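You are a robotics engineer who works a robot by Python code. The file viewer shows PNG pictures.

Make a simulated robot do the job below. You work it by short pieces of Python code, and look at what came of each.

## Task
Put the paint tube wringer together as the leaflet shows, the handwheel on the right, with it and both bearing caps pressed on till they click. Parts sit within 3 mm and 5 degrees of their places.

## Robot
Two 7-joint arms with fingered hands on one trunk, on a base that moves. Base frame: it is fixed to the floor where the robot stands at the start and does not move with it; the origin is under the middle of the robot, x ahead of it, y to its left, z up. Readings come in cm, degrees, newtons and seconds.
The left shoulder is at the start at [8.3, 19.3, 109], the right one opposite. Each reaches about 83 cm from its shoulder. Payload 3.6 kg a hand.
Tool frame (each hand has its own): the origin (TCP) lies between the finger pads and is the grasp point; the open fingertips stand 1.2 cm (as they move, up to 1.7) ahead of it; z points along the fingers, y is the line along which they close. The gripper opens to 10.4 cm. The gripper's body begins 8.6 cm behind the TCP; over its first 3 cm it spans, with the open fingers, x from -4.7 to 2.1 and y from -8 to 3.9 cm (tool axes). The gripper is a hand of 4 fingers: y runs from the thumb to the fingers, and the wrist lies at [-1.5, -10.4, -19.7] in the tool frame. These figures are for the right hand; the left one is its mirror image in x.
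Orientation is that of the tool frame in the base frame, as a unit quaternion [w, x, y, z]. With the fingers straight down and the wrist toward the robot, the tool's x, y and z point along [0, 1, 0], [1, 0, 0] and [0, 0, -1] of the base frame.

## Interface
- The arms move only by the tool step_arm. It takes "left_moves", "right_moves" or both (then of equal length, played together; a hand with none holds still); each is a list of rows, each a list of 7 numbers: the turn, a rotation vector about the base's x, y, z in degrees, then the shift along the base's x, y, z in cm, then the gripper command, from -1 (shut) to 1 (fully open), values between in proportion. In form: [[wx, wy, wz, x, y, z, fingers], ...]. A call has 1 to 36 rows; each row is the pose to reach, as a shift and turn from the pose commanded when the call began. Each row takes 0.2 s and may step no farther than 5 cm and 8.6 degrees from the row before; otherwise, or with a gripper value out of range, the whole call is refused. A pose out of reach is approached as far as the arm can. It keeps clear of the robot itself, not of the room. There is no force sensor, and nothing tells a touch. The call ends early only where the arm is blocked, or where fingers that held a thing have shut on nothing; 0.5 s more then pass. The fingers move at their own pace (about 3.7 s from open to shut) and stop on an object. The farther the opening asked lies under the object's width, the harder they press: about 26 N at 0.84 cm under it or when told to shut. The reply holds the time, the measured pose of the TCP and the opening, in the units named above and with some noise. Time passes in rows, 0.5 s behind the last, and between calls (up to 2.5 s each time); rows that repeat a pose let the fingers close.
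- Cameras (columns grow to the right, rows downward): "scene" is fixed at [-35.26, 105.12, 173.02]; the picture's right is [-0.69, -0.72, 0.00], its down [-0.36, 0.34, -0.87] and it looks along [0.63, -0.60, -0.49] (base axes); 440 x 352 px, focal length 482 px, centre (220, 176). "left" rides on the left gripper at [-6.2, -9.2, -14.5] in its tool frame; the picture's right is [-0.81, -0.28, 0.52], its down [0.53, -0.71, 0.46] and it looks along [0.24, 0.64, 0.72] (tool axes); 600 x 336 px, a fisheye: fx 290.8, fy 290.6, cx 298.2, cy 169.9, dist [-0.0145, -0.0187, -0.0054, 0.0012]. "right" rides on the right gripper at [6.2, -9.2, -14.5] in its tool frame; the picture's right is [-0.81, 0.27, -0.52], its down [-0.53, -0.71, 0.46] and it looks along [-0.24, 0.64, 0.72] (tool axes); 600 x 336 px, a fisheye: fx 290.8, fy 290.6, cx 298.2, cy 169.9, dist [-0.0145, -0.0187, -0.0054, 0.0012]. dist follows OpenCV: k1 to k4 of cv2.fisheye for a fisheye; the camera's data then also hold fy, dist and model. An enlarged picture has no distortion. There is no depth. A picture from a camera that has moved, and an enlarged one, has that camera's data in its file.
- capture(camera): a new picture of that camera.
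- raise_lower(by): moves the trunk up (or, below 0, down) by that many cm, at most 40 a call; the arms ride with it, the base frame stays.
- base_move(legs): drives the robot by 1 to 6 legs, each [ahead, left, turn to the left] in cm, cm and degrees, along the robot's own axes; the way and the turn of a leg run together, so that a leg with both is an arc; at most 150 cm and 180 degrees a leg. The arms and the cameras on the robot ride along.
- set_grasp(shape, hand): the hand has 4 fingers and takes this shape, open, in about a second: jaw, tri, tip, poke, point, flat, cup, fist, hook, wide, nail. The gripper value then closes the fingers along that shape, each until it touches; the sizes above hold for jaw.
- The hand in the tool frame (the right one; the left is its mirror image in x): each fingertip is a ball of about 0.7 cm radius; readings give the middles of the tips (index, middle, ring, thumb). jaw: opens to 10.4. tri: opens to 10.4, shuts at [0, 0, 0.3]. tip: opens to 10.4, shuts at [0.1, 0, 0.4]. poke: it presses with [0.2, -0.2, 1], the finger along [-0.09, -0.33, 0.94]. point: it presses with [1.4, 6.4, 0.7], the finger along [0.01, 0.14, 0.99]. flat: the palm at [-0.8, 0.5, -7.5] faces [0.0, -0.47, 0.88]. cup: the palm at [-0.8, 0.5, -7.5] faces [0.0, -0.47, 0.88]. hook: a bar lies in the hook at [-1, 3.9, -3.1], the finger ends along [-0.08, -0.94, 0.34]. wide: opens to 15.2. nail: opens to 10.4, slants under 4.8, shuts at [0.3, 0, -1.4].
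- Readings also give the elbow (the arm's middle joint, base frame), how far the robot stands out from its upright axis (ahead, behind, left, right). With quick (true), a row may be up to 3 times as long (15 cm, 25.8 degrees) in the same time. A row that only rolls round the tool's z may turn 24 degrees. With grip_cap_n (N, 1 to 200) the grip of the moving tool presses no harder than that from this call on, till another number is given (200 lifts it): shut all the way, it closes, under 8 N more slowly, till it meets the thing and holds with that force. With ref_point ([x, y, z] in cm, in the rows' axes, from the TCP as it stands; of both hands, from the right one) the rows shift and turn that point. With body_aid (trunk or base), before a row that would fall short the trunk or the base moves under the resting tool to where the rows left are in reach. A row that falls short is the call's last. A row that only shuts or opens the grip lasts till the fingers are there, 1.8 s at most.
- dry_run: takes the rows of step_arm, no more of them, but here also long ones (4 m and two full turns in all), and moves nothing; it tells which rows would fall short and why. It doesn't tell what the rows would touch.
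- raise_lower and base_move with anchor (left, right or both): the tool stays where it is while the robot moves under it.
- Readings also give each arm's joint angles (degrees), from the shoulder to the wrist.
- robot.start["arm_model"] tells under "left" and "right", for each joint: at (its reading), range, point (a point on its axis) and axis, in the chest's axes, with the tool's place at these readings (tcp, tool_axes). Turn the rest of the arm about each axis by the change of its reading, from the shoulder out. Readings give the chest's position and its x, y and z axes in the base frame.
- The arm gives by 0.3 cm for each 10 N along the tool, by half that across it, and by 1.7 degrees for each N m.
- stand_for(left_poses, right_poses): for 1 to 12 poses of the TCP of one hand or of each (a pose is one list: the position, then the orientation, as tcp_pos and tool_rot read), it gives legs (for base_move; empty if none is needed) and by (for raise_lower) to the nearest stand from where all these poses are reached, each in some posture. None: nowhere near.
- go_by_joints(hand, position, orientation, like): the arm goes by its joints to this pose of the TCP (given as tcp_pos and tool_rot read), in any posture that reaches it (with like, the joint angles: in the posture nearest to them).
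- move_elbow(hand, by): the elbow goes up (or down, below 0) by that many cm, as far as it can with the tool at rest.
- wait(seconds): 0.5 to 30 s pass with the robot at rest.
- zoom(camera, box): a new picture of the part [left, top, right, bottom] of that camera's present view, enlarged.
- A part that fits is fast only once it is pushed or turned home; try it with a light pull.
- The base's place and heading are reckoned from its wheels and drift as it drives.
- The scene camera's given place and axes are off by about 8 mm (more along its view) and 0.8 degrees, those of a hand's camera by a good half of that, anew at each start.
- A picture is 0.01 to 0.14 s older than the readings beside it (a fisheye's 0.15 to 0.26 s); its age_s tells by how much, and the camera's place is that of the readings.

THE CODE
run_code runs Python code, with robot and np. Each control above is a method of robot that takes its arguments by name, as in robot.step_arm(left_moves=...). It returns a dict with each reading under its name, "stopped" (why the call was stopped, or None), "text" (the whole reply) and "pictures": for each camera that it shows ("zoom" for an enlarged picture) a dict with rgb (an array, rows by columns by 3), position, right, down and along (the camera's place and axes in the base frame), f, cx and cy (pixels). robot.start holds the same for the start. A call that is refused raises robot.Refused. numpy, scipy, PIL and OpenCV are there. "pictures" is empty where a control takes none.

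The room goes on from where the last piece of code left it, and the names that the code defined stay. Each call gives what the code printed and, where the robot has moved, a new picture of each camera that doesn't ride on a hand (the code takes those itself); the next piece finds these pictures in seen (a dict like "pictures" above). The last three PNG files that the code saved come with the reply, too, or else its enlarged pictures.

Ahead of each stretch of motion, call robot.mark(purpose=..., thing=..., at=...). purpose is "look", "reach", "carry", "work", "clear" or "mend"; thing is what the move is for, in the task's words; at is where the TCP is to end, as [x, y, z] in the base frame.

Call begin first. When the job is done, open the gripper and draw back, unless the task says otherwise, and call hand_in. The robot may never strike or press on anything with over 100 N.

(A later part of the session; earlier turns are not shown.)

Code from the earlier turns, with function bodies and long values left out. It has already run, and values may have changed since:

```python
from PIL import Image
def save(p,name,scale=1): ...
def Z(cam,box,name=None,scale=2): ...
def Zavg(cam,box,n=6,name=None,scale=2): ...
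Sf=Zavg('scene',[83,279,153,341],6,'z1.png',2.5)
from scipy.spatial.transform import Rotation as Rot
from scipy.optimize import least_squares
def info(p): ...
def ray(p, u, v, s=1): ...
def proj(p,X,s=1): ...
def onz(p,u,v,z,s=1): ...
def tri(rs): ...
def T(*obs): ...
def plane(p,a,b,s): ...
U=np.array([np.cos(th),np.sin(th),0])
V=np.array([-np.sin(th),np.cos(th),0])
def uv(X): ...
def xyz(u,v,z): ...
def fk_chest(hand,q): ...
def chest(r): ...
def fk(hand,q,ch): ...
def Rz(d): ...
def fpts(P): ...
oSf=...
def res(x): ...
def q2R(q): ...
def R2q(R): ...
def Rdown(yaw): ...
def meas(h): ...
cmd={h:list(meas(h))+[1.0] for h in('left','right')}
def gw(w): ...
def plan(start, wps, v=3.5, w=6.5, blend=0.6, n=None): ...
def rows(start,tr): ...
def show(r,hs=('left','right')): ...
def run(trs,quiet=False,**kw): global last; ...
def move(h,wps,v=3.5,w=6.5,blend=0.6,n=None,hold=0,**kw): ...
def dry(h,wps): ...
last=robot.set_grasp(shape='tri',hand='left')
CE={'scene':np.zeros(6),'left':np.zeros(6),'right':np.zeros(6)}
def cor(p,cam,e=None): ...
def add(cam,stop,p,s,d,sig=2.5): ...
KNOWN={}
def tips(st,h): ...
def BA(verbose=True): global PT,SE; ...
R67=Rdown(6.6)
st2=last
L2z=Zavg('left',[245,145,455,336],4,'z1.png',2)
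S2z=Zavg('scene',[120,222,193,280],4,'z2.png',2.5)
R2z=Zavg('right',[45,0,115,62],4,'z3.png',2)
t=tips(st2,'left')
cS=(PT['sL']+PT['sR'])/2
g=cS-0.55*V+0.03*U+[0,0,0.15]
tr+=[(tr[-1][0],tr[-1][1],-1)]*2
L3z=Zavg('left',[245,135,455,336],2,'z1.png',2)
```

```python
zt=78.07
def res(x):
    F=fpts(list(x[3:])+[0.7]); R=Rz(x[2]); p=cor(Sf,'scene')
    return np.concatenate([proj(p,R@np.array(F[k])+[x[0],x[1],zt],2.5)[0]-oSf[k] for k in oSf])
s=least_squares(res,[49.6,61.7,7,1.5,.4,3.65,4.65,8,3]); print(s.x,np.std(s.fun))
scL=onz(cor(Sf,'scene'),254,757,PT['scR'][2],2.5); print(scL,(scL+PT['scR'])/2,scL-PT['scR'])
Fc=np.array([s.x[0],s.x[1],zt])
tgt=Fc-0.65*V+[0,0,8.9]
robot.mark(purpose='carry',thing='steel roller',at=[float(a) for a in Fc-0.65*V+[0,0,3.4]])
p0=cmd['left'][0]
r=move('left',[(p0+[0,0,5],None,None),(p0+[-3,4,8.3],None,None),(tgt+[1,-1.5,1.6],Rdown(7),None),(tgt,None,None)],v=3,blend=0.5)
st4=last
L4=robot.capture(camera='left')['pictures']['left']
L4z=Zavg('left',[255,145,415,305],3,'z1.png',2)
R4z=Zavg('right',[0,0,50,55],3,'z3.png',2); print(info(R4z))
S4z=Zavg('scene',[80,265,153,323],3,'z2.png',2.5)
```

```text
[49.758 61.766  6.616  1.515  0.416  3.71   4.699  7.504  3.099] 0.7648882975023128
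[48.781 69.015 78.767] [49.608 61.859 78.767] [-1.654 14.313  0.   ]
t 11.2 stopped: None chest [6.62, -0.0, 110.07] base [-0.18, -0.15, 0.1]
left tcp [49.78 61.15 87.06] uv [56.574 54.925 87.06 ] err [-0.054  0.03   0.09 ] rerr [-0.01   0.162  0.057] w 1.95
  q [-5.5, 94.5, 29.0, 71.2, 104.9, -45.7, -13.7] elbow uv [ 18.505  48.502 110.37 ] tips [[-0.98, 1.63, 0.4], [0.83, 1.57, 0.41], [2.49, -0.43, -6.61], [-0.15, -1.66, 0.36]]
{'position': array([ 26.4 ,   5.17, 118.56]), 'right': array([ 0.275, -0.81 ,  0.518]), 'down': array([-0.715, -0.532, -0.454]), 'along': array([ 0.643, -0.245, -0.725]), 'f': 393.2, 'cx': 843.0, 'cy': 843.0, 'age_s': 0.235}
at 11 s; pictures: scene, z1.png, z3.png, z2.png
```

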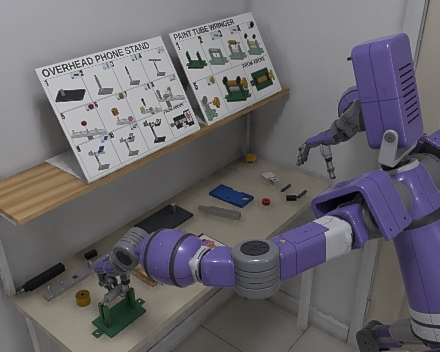

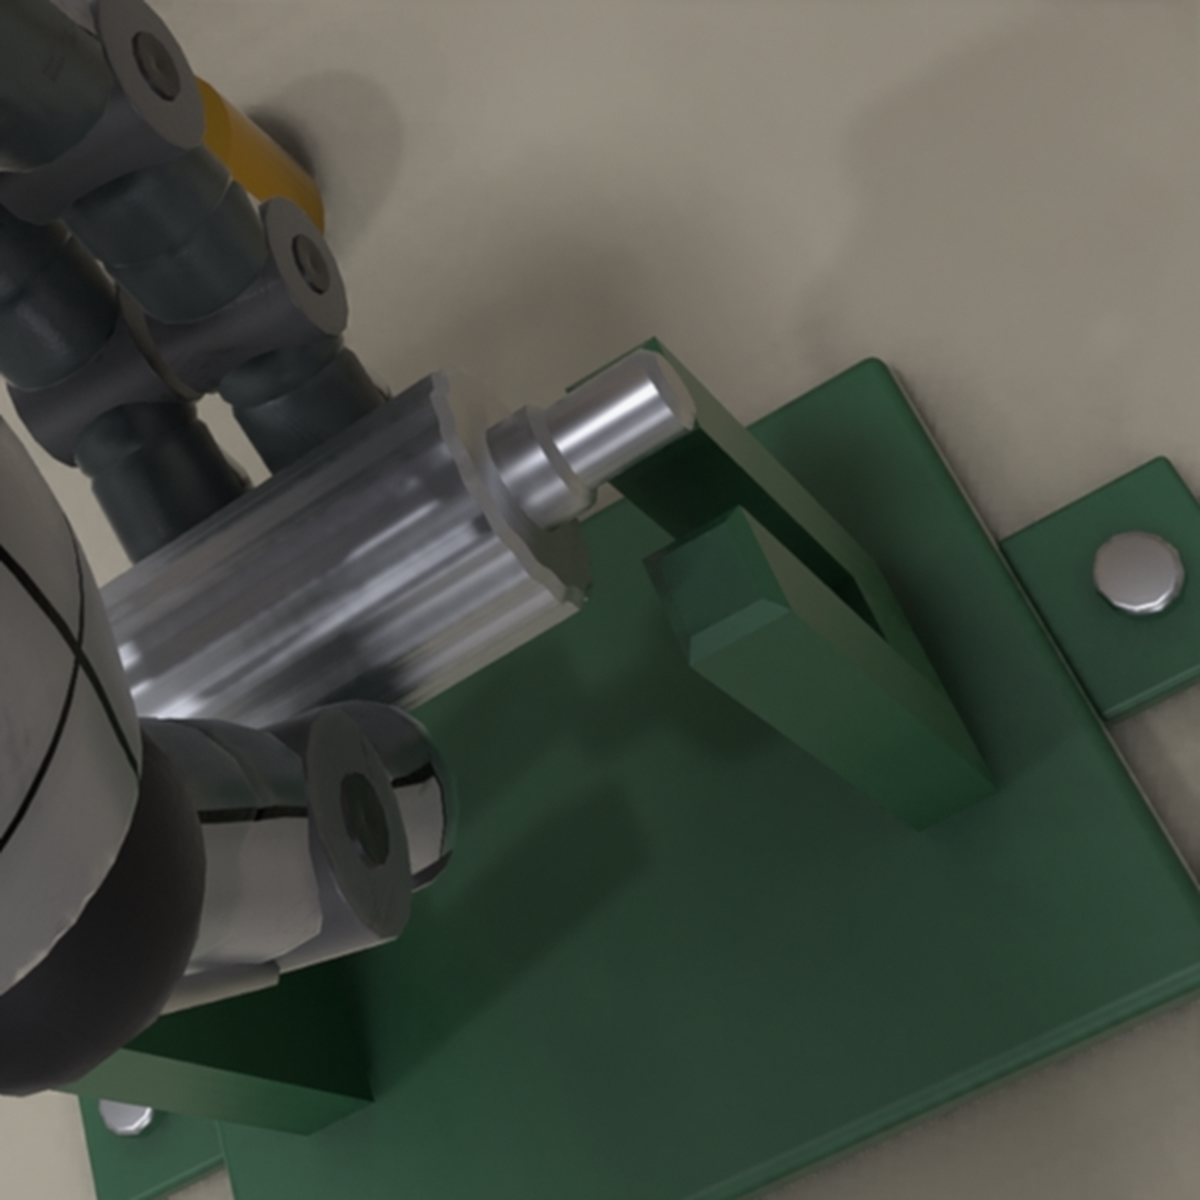

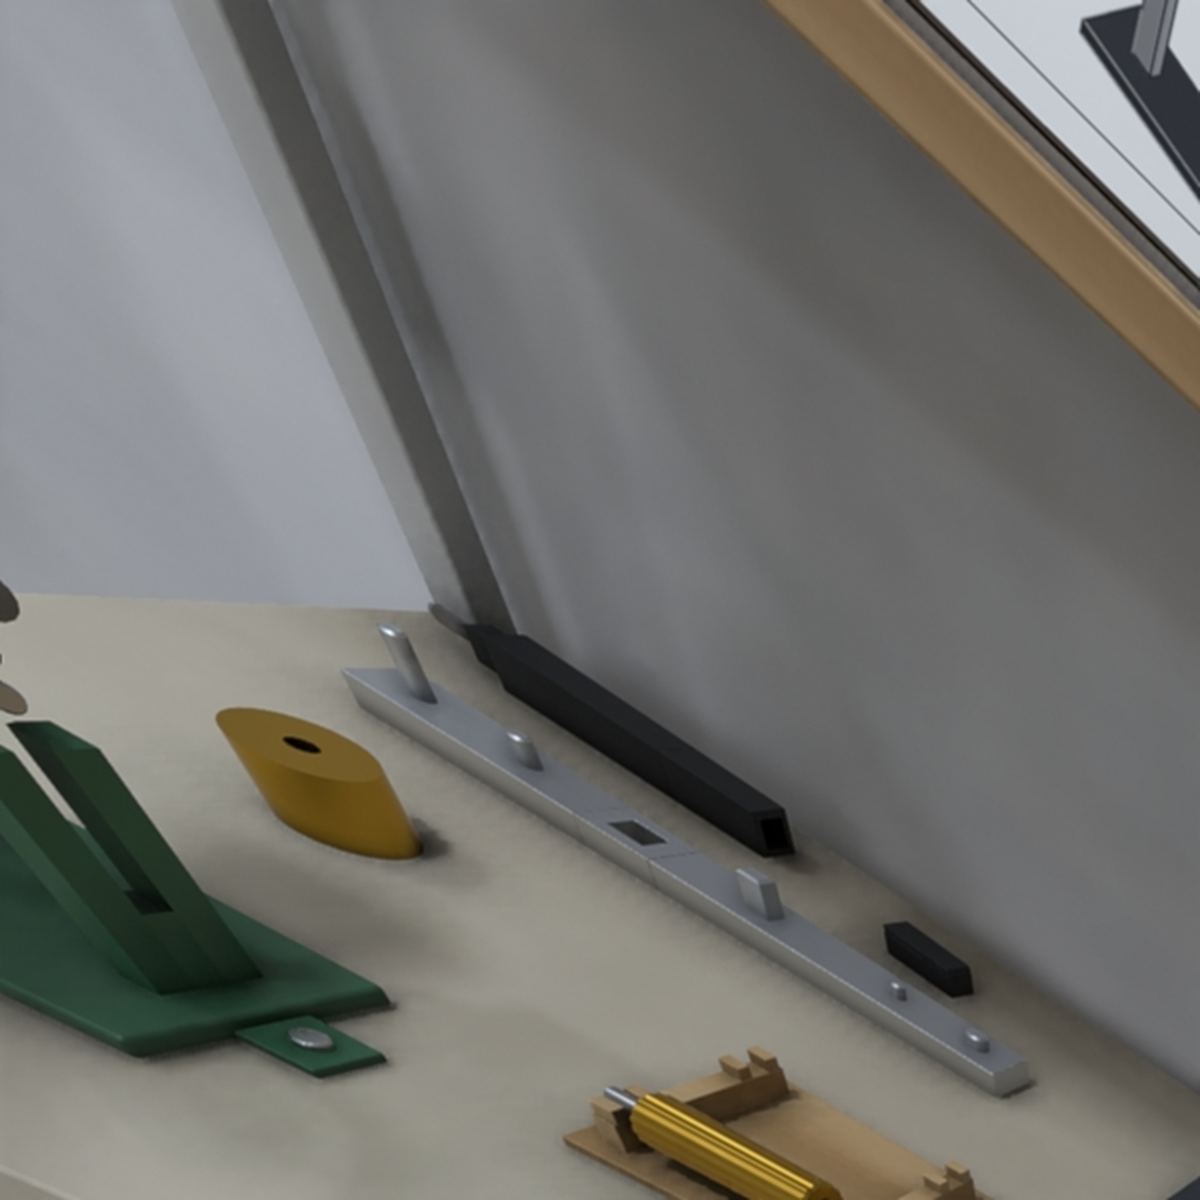

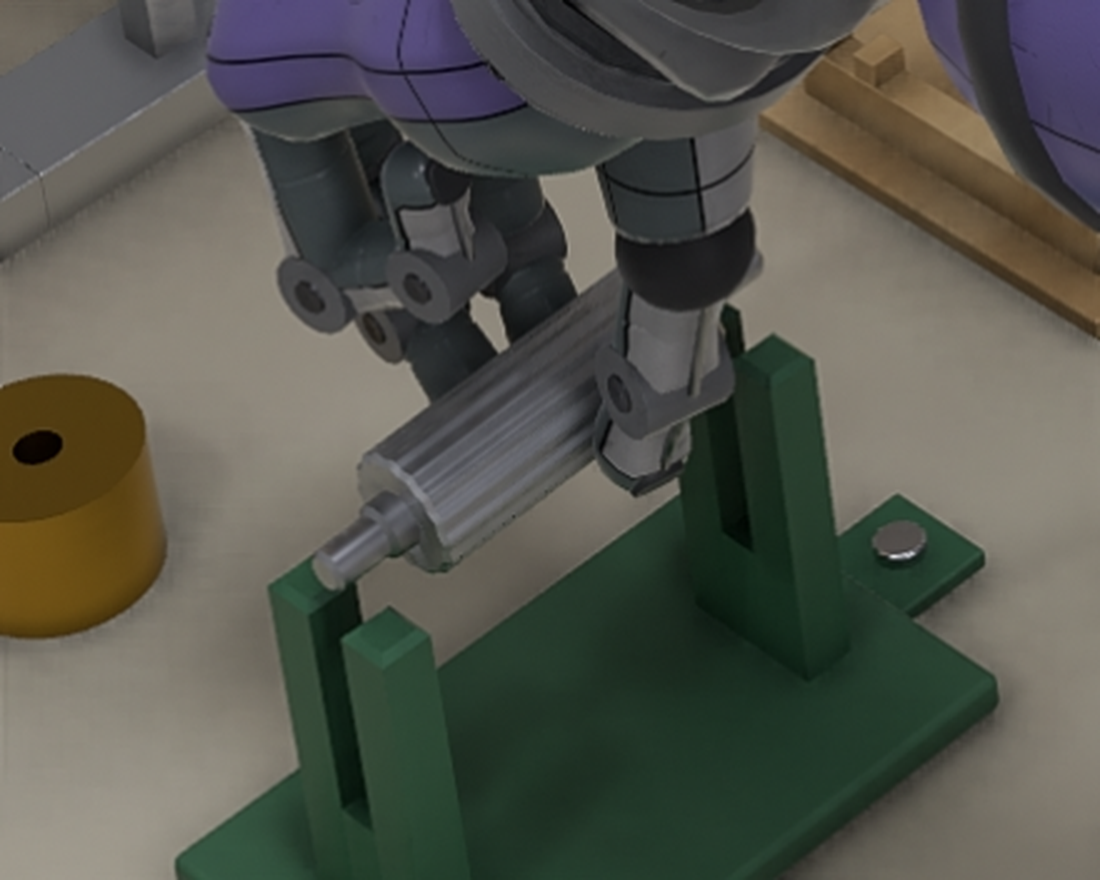

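```python
add('scene','s',Sf,2.5,oSf,1.5)
oL4={'R_front_top_bo':(741,506),'R_front_top_fo':(789,610),'R_front_top_fi':(691,664),'R_front_top_bi':(643,561),'R_back_top_bo':(654,337),'R_back_top_bi':(566,390),'R_foot_fo':(997,788),'R_foot_fi':(920,831),'L_foot_fi':(373,1099),'L_foot_fo':(305,1136),'R_slot_bo':(851,575),'scR':(1137,569),'tabRB':(1163,457)}
add('left','l4',L4z,2,oL4,3)
add('right','r0',R4z,2,{'R_foot_fo':(161,992),'R_foot_bo':(262,976),'R_slot_fo':(142,913),'R_slot_bo':(172,909),'R_back_top_bo':(99,748),'scR':(310,1038)},2.5)
add('left','l3',L3z,2,dict(bR=(1010,749),tFR=(1011,1043),tBR=(570,258)),3)
BA()
def res(x):
    F=fpts(x[3:]); R=Rz(x[2])
    return np.concatenate([R@np.array(F[k])+[x[0],x[1],zt]-PT[k] for k in F if k in PT]+[ (proj(cor(Sf,'scene'),R@np.array(F[k])+[x[0],x[1],zt],2.5)[0]-oSf[k])*0.018 for k in oSf])
s=least_squares(res,[49.6,61.7,7,1.5,.4,3.65,4.65,8,3,.7]); print(s.x,np.std(s.fun)); FP=s.x
```

```text
{'scene': array([-0.367,  0.282, -0.93 , -0.157, -0.085,  0.505]), 'left': array([ 0.196, -0.496,  0.79 ,  0.199, -0.201,  0.02 ]), 'right': array([-0.002, -0.05 ,  0.937, -0.388,  0.107,  0.042])} 
sd [[0.336 0.339 0.238 0.129 0.128 0.105]
 [0.067 0.066 0.078 0.114 0.105 0.13 ]
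 [0.12  0.143 0.143 0.187 0.136 0.126]] rms 0.6110585032085306 {'l0': array([-0.004, -0.002, -0.003,  0.038, -0.012,  0.056]), 'l1': array([-0.003,  0.041, -0.032, -0.055, -0.005,  0.005]), 'l2': array([ 0.019, -0.004,  0.015, -0.013,  0.005, -0.048]), 'l3': array([-0.049,  0.002,  0.016,  0.004, -0.028,  0.017]), 'l4': array([ 0.025, -0.039, -0.002,  0.028,  0.033, -0.025]), 'r0': array([-0.   , -0.001,  0.002, -0.011,  0.005,  0.002])}
L_foot_fi [47.676 65.398 78.898] [0.079 0.066 0.091]
L_foot_fo [47.501 66.369 78.96 ] [0.08  0.068 0.093]
R_back_top_bi [51.471 58.38  85.75 ] [0.077 0.057 0.085]
R_back_top_bo [51.618 57.388 85.721] [0.068 0.055 0.073]
R_foot_fi [48.505 58.031 78.93 ] [0.076 0.061 0.094]
R_foot_fo [48.663 57.052 78.91 ] [0.069 0.058 0.083]
R_front_top_bi [49.544 58.155 85.751] [0.073 0.057 0.083]
R_front_top_bo [49.673 57.16  85.731] [0.074 0.056 0.085]
R_front_top_fi [48.508 58.024 85.727] [0.071 0.057 0.083]
R_front_top_fo [48.616 57.061 85.758] [0.071 0.056 0.084]
R_slot_bo [50.554 57.279 81.298] [0.072 0.068 0.103]
bL [54.715 48.04  80.306] [0.062 0.053 0.071]
bR [55.991 36.506 80.282] [0.062 0.049 0.077]
boomFR [71.184 45.375 79.376] [0.086 0.06  0.096]
cap1 [77.011 53.928 79.619] [0.132 0.08  0.113]
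cap2 [ 54.239 -15.585  79.614] [0.194 0.239 0.12 ]
i1 [62.415 43.364 87.079] [0.068 0.054 0.062]
i2 [63.926 43.003 82.88 ] [0.062 0.053 0.08 ]
lh [ 66.534 -20.796  79.549] [0.873 1.092 0.829]
m1 [62.162 45.027 87.013] [0.075 0.059 0.064]
m2 [63.729 44.716 82.863] [0.069 0.056 0.063]
ri0 [ 41.26   -0.457 103.665] [0.076 0.073 0.08 ]
rt0 [ 29.514  -1.133 103.818] [0.076 0.086 0.085]
sL [60.648 48.71  80.327] [0.072 0.056 0.078]
sR [61.756 39.491 80.238] [0.068 0.05  0.089]
scR [50.432 54.715 78.727] [0.067 0.057 0.085]
shB [ 72.117 -33.581 110.4  ] [0.58  0.597 0.259]
shT [ 72.516 -33.893 111.769] [0.555 0.573 0.244]
t1 [56.458 43.412 86.932] [0.101 0.069 0.163]
t2 [58.507 43.207 82.9  ] [0.063 0.054 0.083]
tBL [62.529 49.743 78.458] [0.077 0.057 0.075]
tBR [63.749 38.9   78.469] [0.072 0.051 0.077]
tFL [52.67  48.553 78.46 ] [0.062 0.056 0.069]
tFR [53.94  37.757 78.463] [0.061 0.05  0.069]
tabLF [47.529 69.823 78.336] [0.085 0.072 0.089]
tabRB [51.668 53.91  78.375] [0.068 0.057 0.087]
tabRF [49.368 53.616 78.336] [0.071 0.065 0.086]
wh [61.221 65.663 80.944] [0.093 0.072 0.093]
wheel [ 84.625 -26.509  80.966] [0.343 0.335 0.174]
[49.572 61.883  6.64   1.506  0.425  3.707  4.693  7.665  3.254  0.861] 0.01618618810232731
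at 11 s; pictures: none, as the robot has not moved
```

```python
from PIL import ImageDraw
Fc=np.array([FP[0],FP[1],zt]); FR=Rz(FP[2])
def floc(X): return (np.array(X)-Fc)@FR
def fw(a,b,z): return FR@np.array([a,b,z])+Fc
def C(p,cam,stop=None): return cor(p,cam,CE[cam]+SE.get(stop,0))
def circle(c,ax,r,n=72):
    a=np.cross(ax,[0.3,0.1,1.]);a/=np.linalg.norm(a);b=np.cross(ax,a);t=np.linspace(0,2*np.pi,n+1)
    return c+r*(np.outer(np.cos(t),a)+np.outer(np.sin(t),b))
def cyl_lines(p,c,ax,r,t0,t1):
    o=p['position']-c;o=o-ax*(o@ax);d=np.linalg.norm(o);o/=d;s_=np.cross(ax,o);ca=r/d;sa=np.sqrt(1-ca*ca)
    return [circle(c+ax*t0,ax,r),circle(c+ax*t1,ax,r)]+[np.array([c+ax*t+r*(ca*o+k*sa*s_) for t in(t0,t1)]) for k in(1,-1)]
def box_lines(c,R,lo,hi):
    import itertools
    P=[np.array(a) for a in itertools.product(*zip(lo,hi))]
    return [np.array([c+R@a,c+R@b]) for i,a in enumerate(P) for b in P[:i] if (a!=b).sum()==1]
def frame_lines():
    A,S,Bi,Bo,H,Hs,Hb=FP[3:];L=[]
    for sa in(1,-1):
        for sb in(1,-1): L+=box_lines(Fc,FR,(sa*S,sb*Bi,Hb),(sa*A,sb*Bo,H))
    return L
def overlay(p,s,sets,name,gain=1,gamma=1):
    im=Image.fromarray(np.clip(255*(np.asarray(p['rgb'])/255.)**gamma*gain,0,255).astype('uint8'));im=im.resize((int(im.width*s),int(im.height*s)),Image.LANCZOS);d=ImageDraw.Draw(im)
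    for L,col in sets:
        for l in L: d.line([tuple(a) for a in proj(p,l,s)],fill=col,width=1)
    im.save(name)
def raydist(p,u,v,s,c,ax):
    o,d=ray(p,u,v,s);n=np.cross(d,ax);n/=np.linalg.norm(n);return abs((c-o)@n)
def ptres(p,u,v,s,X):
    o,d=ray(p,u,v,s);return np.cross(X-o,d)
def rpose(x):
    ax=FR@np.array([np.tan(np.radians(-x[3])),1,np.tan(np.radians(x[4]))]);return fw(*x[:3]),ax/np.linalg.norm(ax)
pL=C(L4z,'left','l4');pS=C(S4z,'scene')
def res(x):
    c,ax=rpose(x);ra,rb,hl=x[5:]
    r=[raydist(pL,u,v,2,c,ax)-ra for u,v in[(560,399),(630,356),(600,483),(685,433)]]
    r+=[(raydist(pL,u,v,2,c,ax)-rb)*.6 for u,v in[(110,582),(425,378),(420,706),(565,618)]]
    r+=[(raydist(pS,u,v,2.5,c,ax)-rb)*.5 for u,v in[(390,437),(600,280),(470,552),(590,461)]]
    return np.r_[r,ptres(pL,673,389,2,c-hl*ax),ptres(pS,327,572,2.5,c+hl*ax),(hl-4.65)*.5]
s=least_squares(res,[0,0,9,0,0,.35,1.08,4.65]);print(s.x,s.fun)
c,ax=rpose(s.x)
def roller_lines(p,c,ax,t0=-4.65): return cyl_lines(p,c,ax,.35,t0,4.65)+cyl_lines(p,c,ax,1.1,-3,3)+cyl_lines(p,c,ax,.5,-3.55,3.55)[:2]
overlay(pL,2,[(frame_lines(),'yellow'),(roller_lines(pL,c,ax),'red')],'z1.png')
overlay(pS,2.5,[(frame_lines(),'yellow'),(roller_lines(pS,c,ax),'red')],'z2.png')
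```

```text
[ 0.078 -0.228  8.89  -0.053 -2.894  0.388  1.179  4.657] [ 0.013  0.006 -0.016 -0.003 -0.002 -0.003  0.013  0.002 -0.006 -0.003 -0.005  0.    -0.006  0.025  0.003  0.    -0.002  0.001  0.003]
at 11 s; pictures: z1.png, z2.png
```

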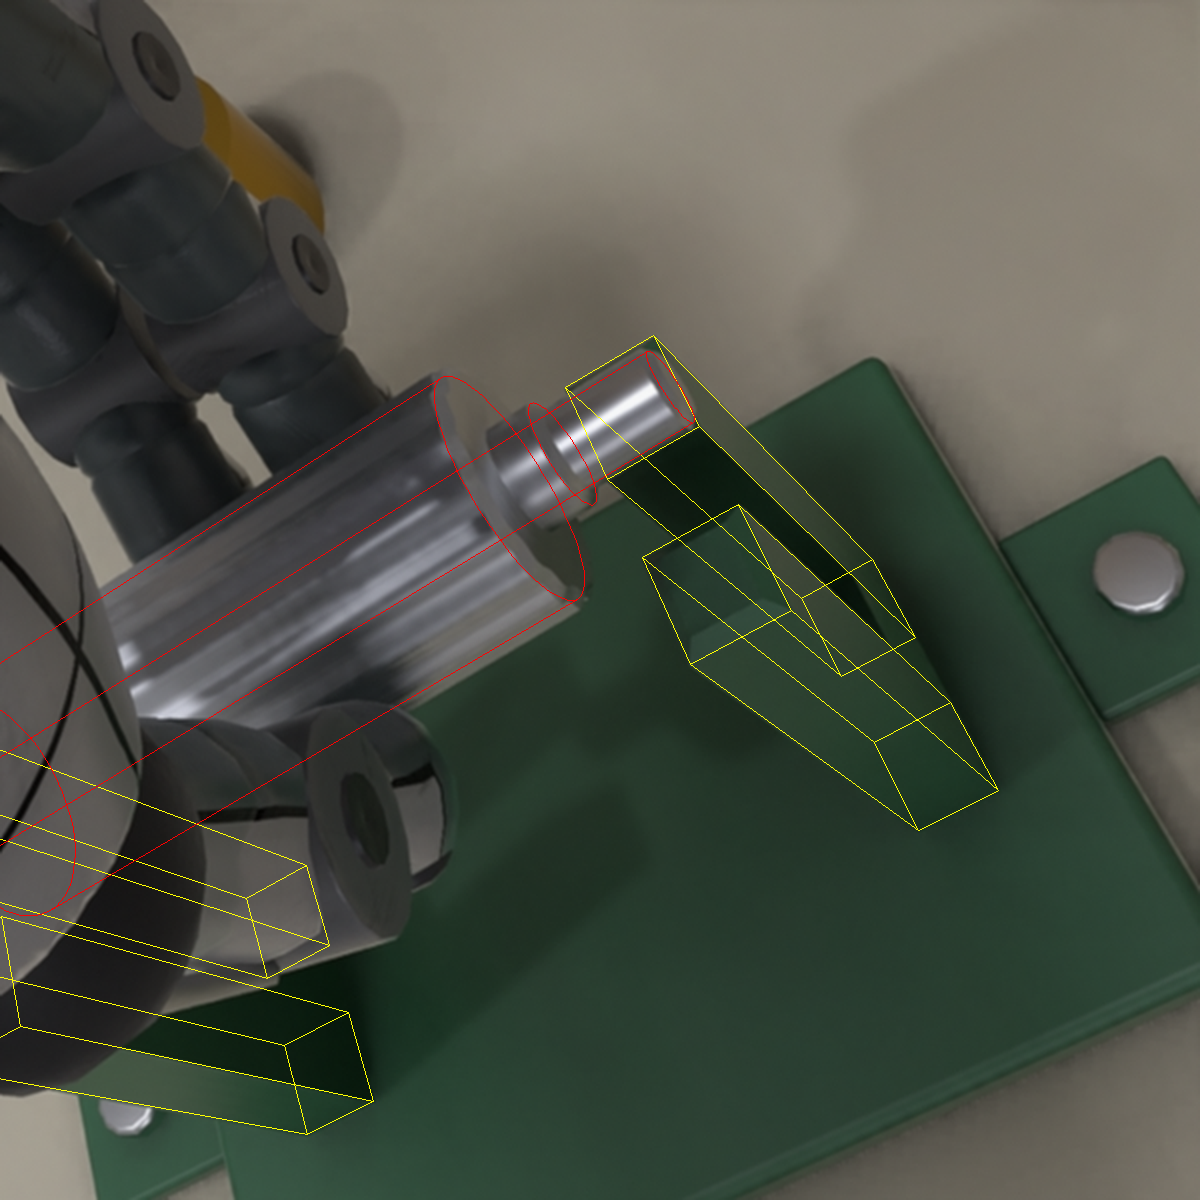

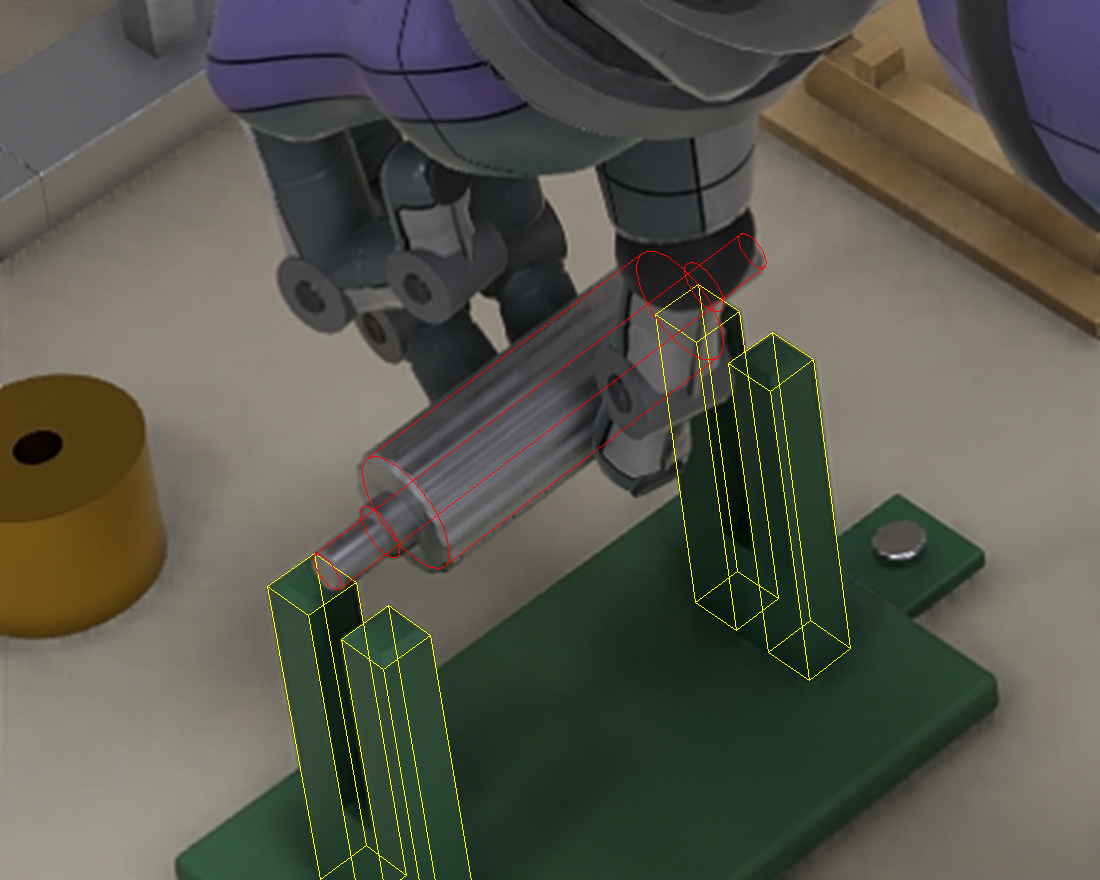

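```python
def alignR(a,b):
    v=np.cross(a,b);n=np.linalg.norm(v)
    return Rot.from_rotvec(v/n*np.arctan2(n,a@b)).as_matrix() if n>1e-9 else np.eye(3)
def carry_to(h,c,dR,c2):
    return (c2+dR@(cmd[h][0]-c),dR@cmd[h][1],None)
FV=FR[:,1];FU=FR[:,0]
r=move('left',[carry_to('left',c,alignR(ax,FV),fw(0,0,8.15))],v=0.6,w=2)
L5z=Zavg('left',[255,145,415,305],3,'z1.png',2)
S5z=Zavg('scene',[80,265,153,323],3,'z2.png',2.5)
def roller_lines(p,c,ax,t0=-4.65): return cyl_lines(p,c,ax,.385,t0,4.65)+cyl_lines(p,c,ax,1.18,-3,3)+cyl_lines(p,c,ax,.52,-3.55,3.55)[:2]
pL=C(L5z,'left','l4');pS=C(S5z,'scene')
overlay(pL,2,[(frame_lines(),'yellow'),(roller_lines(pL,fw(0,0,8.15),FV),'red')],'z1.png')
overlay(pS,2.5,[(frame_lines(),'yellow'),(roller_lines(pS,fw(0,0,8.15),FV),'red')],'z2.png')
```

```text
t 12.6 stopped: None chest [6.62, 0.01, 110.07] base [-0.18, -0.15, 0.1]
left tcp [49.72 61.36 86.11] uv [56.539 55.14  86.11 ] err [-0.01   0.022 -0.092] rerr [-0.069  0.243  0.01 ] w 1.95
  q [-5.4, 94.2, 27.9, 72.9, 100.3, -43.9, -11.1] elbow uv [ 18.346  48.43  110.12 ] tips [[-0.98, 1.63, 0.4], [0.83, 1.57, 0.41], [2.49, -0.43, -6.61], [-0.15, -1.66, 0.36]]
at 13 s; pictures: scene, z1.png, z2.png
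```

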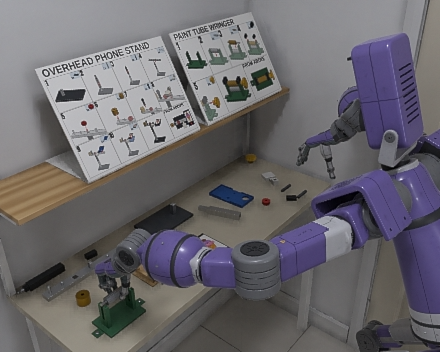

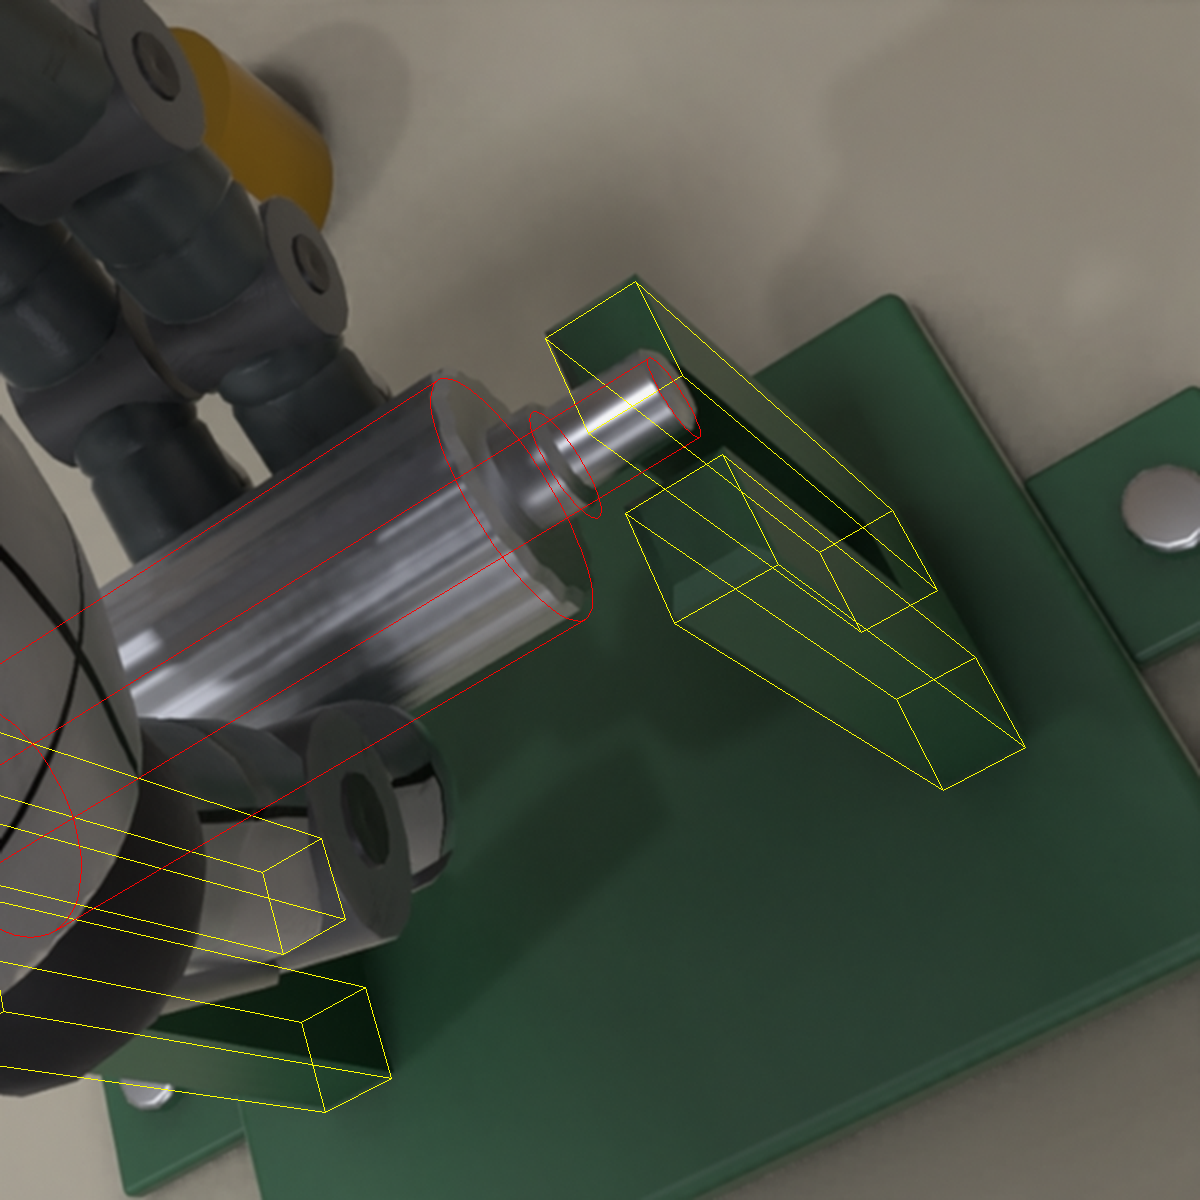

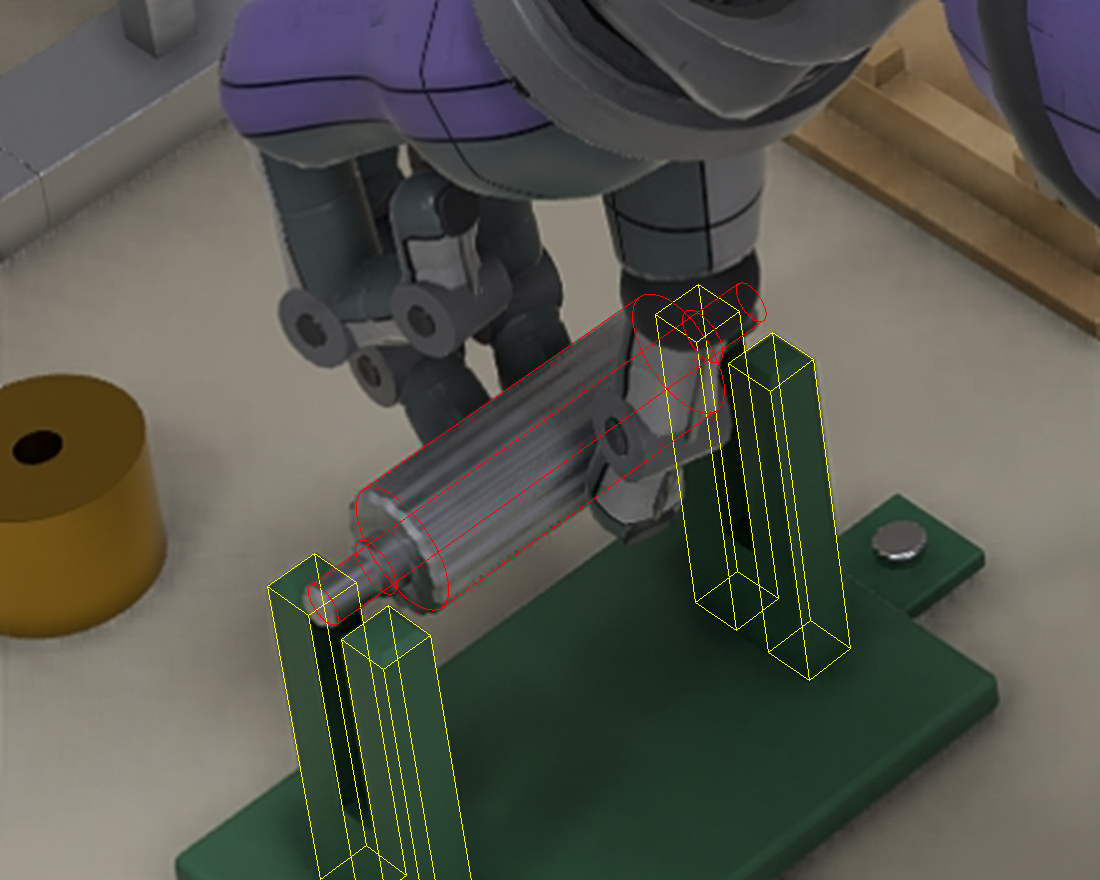

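```python
p0=cmd['left'][0]-0.04*FU-0.03*FV
r=move('left',[(p0+[0,0,-0.15],None,None),(p0+[0,0,-2.0],None,None)],v=0.5)
L6z=Zavg('left',[255,125,415,285],2)
S6z=Zavg('scene',[80,272,153,330],2)
pL=C(L6z,'left','l4');pS=C(S6z,'scene')
overlay(pL,2,[(frame_lines(),'yellow'),(roller_lines(pL,fw(0,0,6.15),FV),'red')],'z1.png')
overlay(pS,2.5,[(roller_lines(pS,fw(0,0,6.15),FV),'red')],'z2.png')
```

```text
t 14.1 stopped: None chest [6.62, 0.01, 110.07] base [-0.18, -0.15, 0.1]
left tcp [49.59 61.15 84.12] uv [56.386 54.947 84.12 ] err [-0.104 -0.154 -0.082] rerr [-0.069  0.247 -0.152] w 1.95
  q [-8.5, 95.0, 26.4, 72.7, 102.7, -39.8, -11.9] elbow uv [ 18.766  48.149 110.23 ] tips [[-0.98, 1.63, 0.4], [0.89, 1.56, 0.41], [2.51, -0.44, -6.57], [-0.07, -1.77, 0.36]]
at 14 s; pictures: scene, z1.png, z2.png
```

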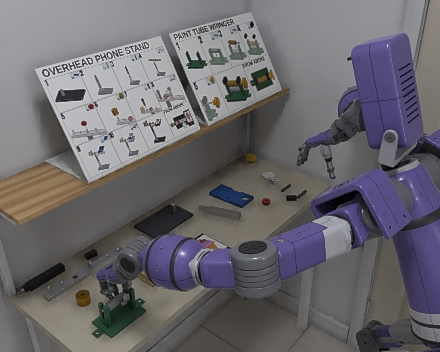

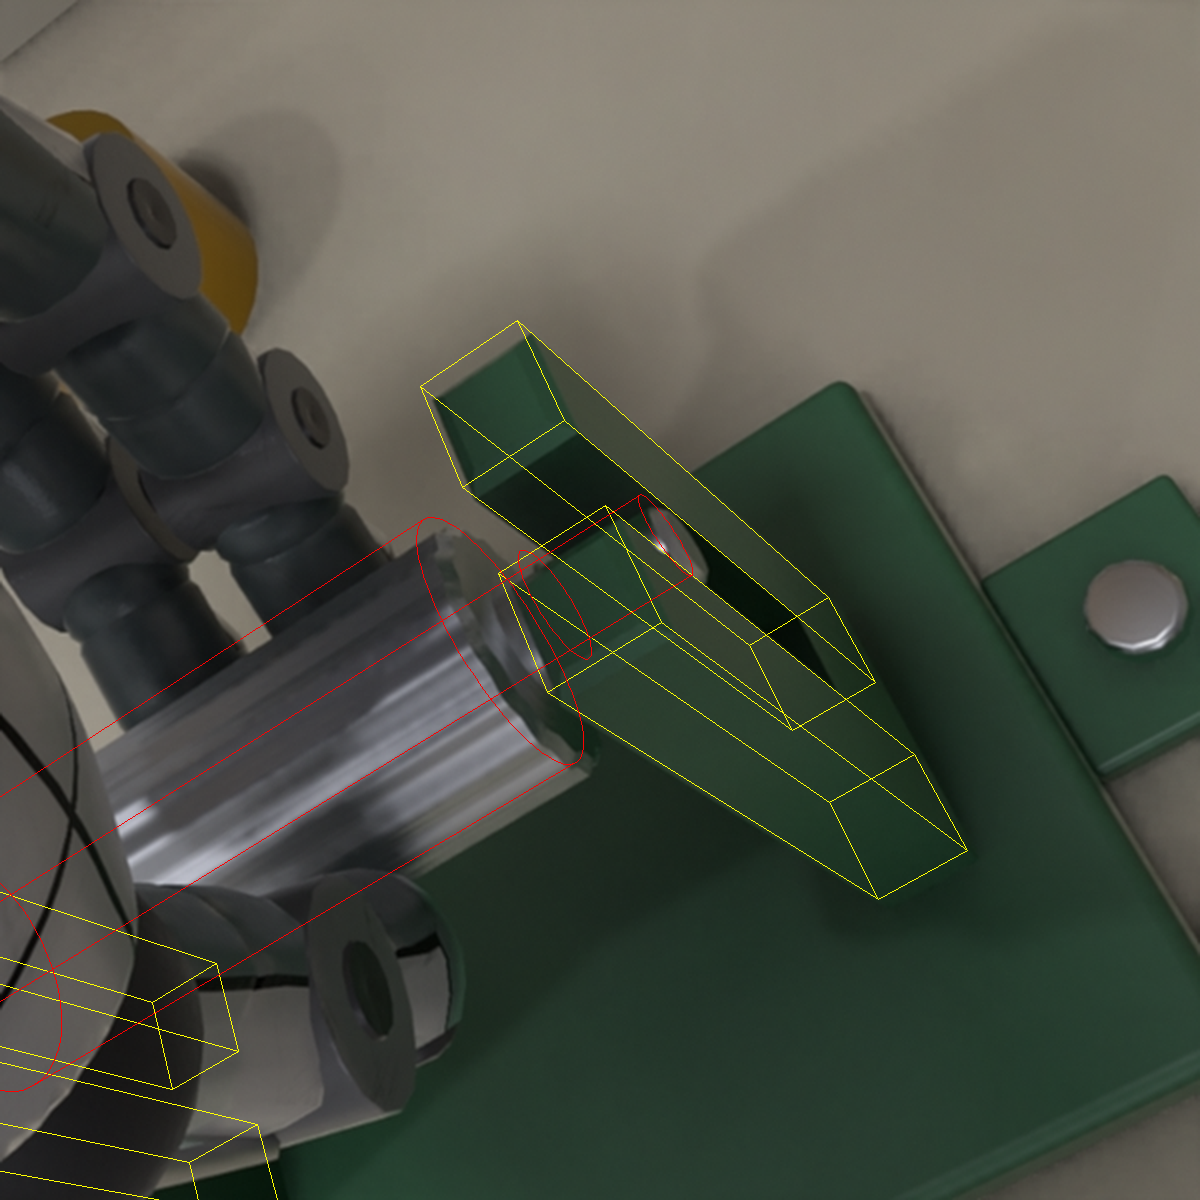

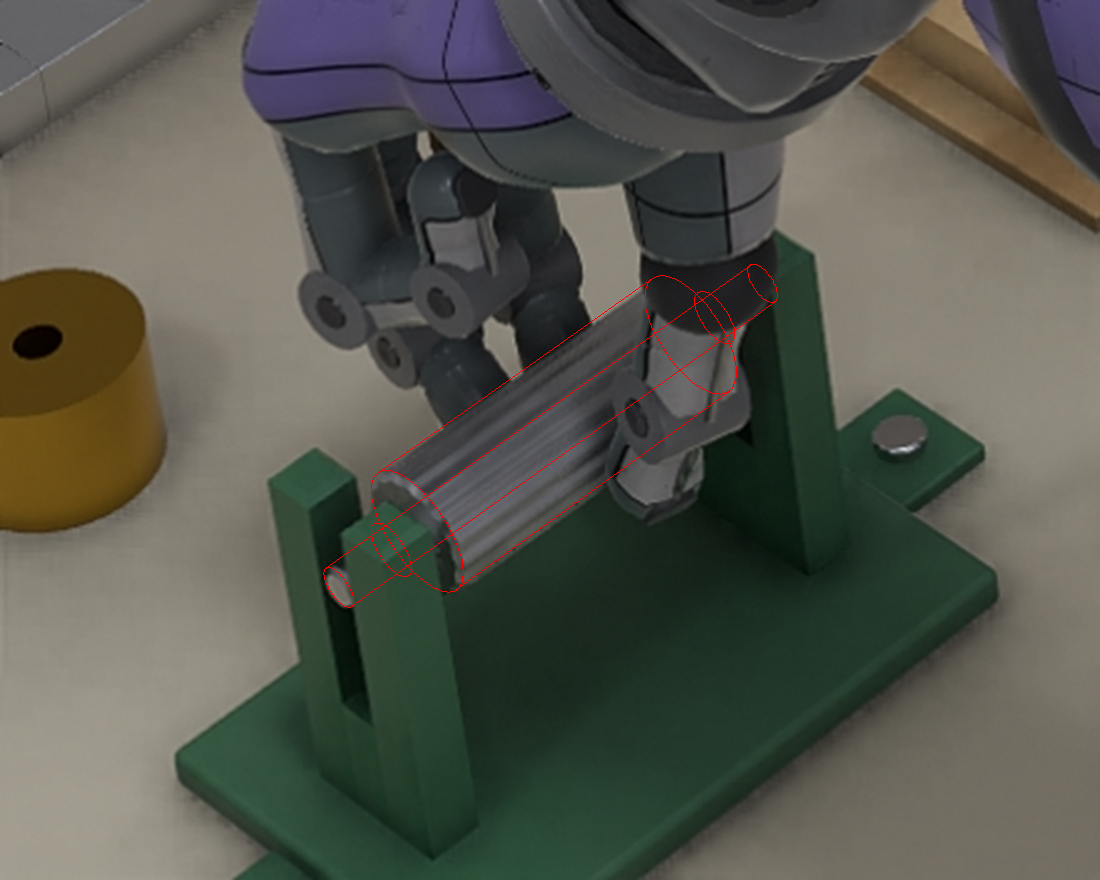

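```python
p0=cmd['left'][0]
tr=plan(cmd['left'],[(p0+[0,0,-2.48],None,None)],v=0.7)
r=run({'left':tr})
S7z=Zavg('scene',[80,272,153,330],2)
pS=C(S7z,'scene');overlay(pS,2.5,[(roller_lines(pS,fw(0,0,3.65),FV),'red')],'z1.png')
assert r['stopped'] is None and abs(r['left_tcp_pos'][2]-cmd['left'][0][2])<0.25
p1=cmd['left'][0]
robot.mark(purpose='clear',thing='steel roller',at=[float(a) for a in p1+[0,0,6]])
tr=[(p1,cmd['left'][1],gw(3.7))]
tr+=plan(tr[0],[(p1+[0,0,6],None,None)],v=2.5)
run({'left':tr})
dB=PT['bL']-PT['bR'];dB/=np.linalg.norm(dB);cB=PT['bL']-4.65*dB
gB=cB-0.15*V+0.0*U+[0,0,0.1]
robot.mark(purpose='reach',thing='brass roller',at=[float(a) for a in gB])
p2=cmd['left'][0]
move('left',[(p2+[0.5,-1.5,1.5],None,None),(gB+[-1,4,8.5],Rdown(6.6),None),(gB+[0,0,5],None,None),(gB+[0,0,2.8],None,None)],v=3.2,blend=0.5)
st8=last
S8z=Zavg('scene',[80,272,153,330],2,'z2.png',2.5)
L8z=Zavg('left',[245,135,455,336],2)
pL=C(L8z,'left');overlay(pL,2,[(roller_lines(pL,cB,dB,-6.95),'red')],'z3.png')
```

```text
t 15.7 stopped: None chest [6.61, -0.0, 110.07] base [-0.18, -0.15, 0.1]
left tcp [49.59 61.26 81.75] uv [56.399 55.056 81.75 ] err [-0.104 -0.044  0.028] rerr [-0.144  0.157  0.008] w 1.95
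  q [-13.9, 96.9, 25.2, 71.7, 107.9, -34.0, -14.0] elbow uv [ 19.927  48.094 110.7  ] tips [[-0.93, 1.63, 0.33], [0.89, 1.56, 0.41], [2.51, -0.44, -6.57], [-0.07, -1.77, 0.36]]
t 18.2 stopped: None chest [6.61, -0.0, 110.07] base [-0.18, -0.15, 0.1]
left tcp [49.69 61.3  87.66] uv [56.503 55.084 87.66 ] err [-0.004 -0.004 -0.062] rerr [-0.146  0.155  0.084] w 3.54
  q [-1.7, 93.3, 28.1, 73.7, 97.8, -47.4, -10.2] elbow uv [ 18.166  48.703 110.05 ] tips [[-0.87, 2.54, 0.42], [0.85, 2.5, 0.41], [2.48, -0.69, -5.52], [0.01, -2.6, 0.32]]
t 20.5 stopped: None chest [6.62, -0.0, 110.08] base [-0.18, -0.15, 0.1]
left tcp [55.13 43.31 83.07] uv [59.807 36.582 83.07 ] err [-0.114  0.041 -0.126] rerr [0.152 0.171 0.209] w 3.54
  q [-16.1, 109.0, 26.9, 97.1, 74.3, -33.4, 41.4] elbow uv [ 24.104  45.851 114.73 ] tips [[-0.87, 2.54, 0.42], [0.85, 2.5, 0.41], [2.48, -0.69, -5.52], [0.01, -2.6, 0.32]]
at 21 s; pictures: scene, z1.png, z2.png, z3.png
```

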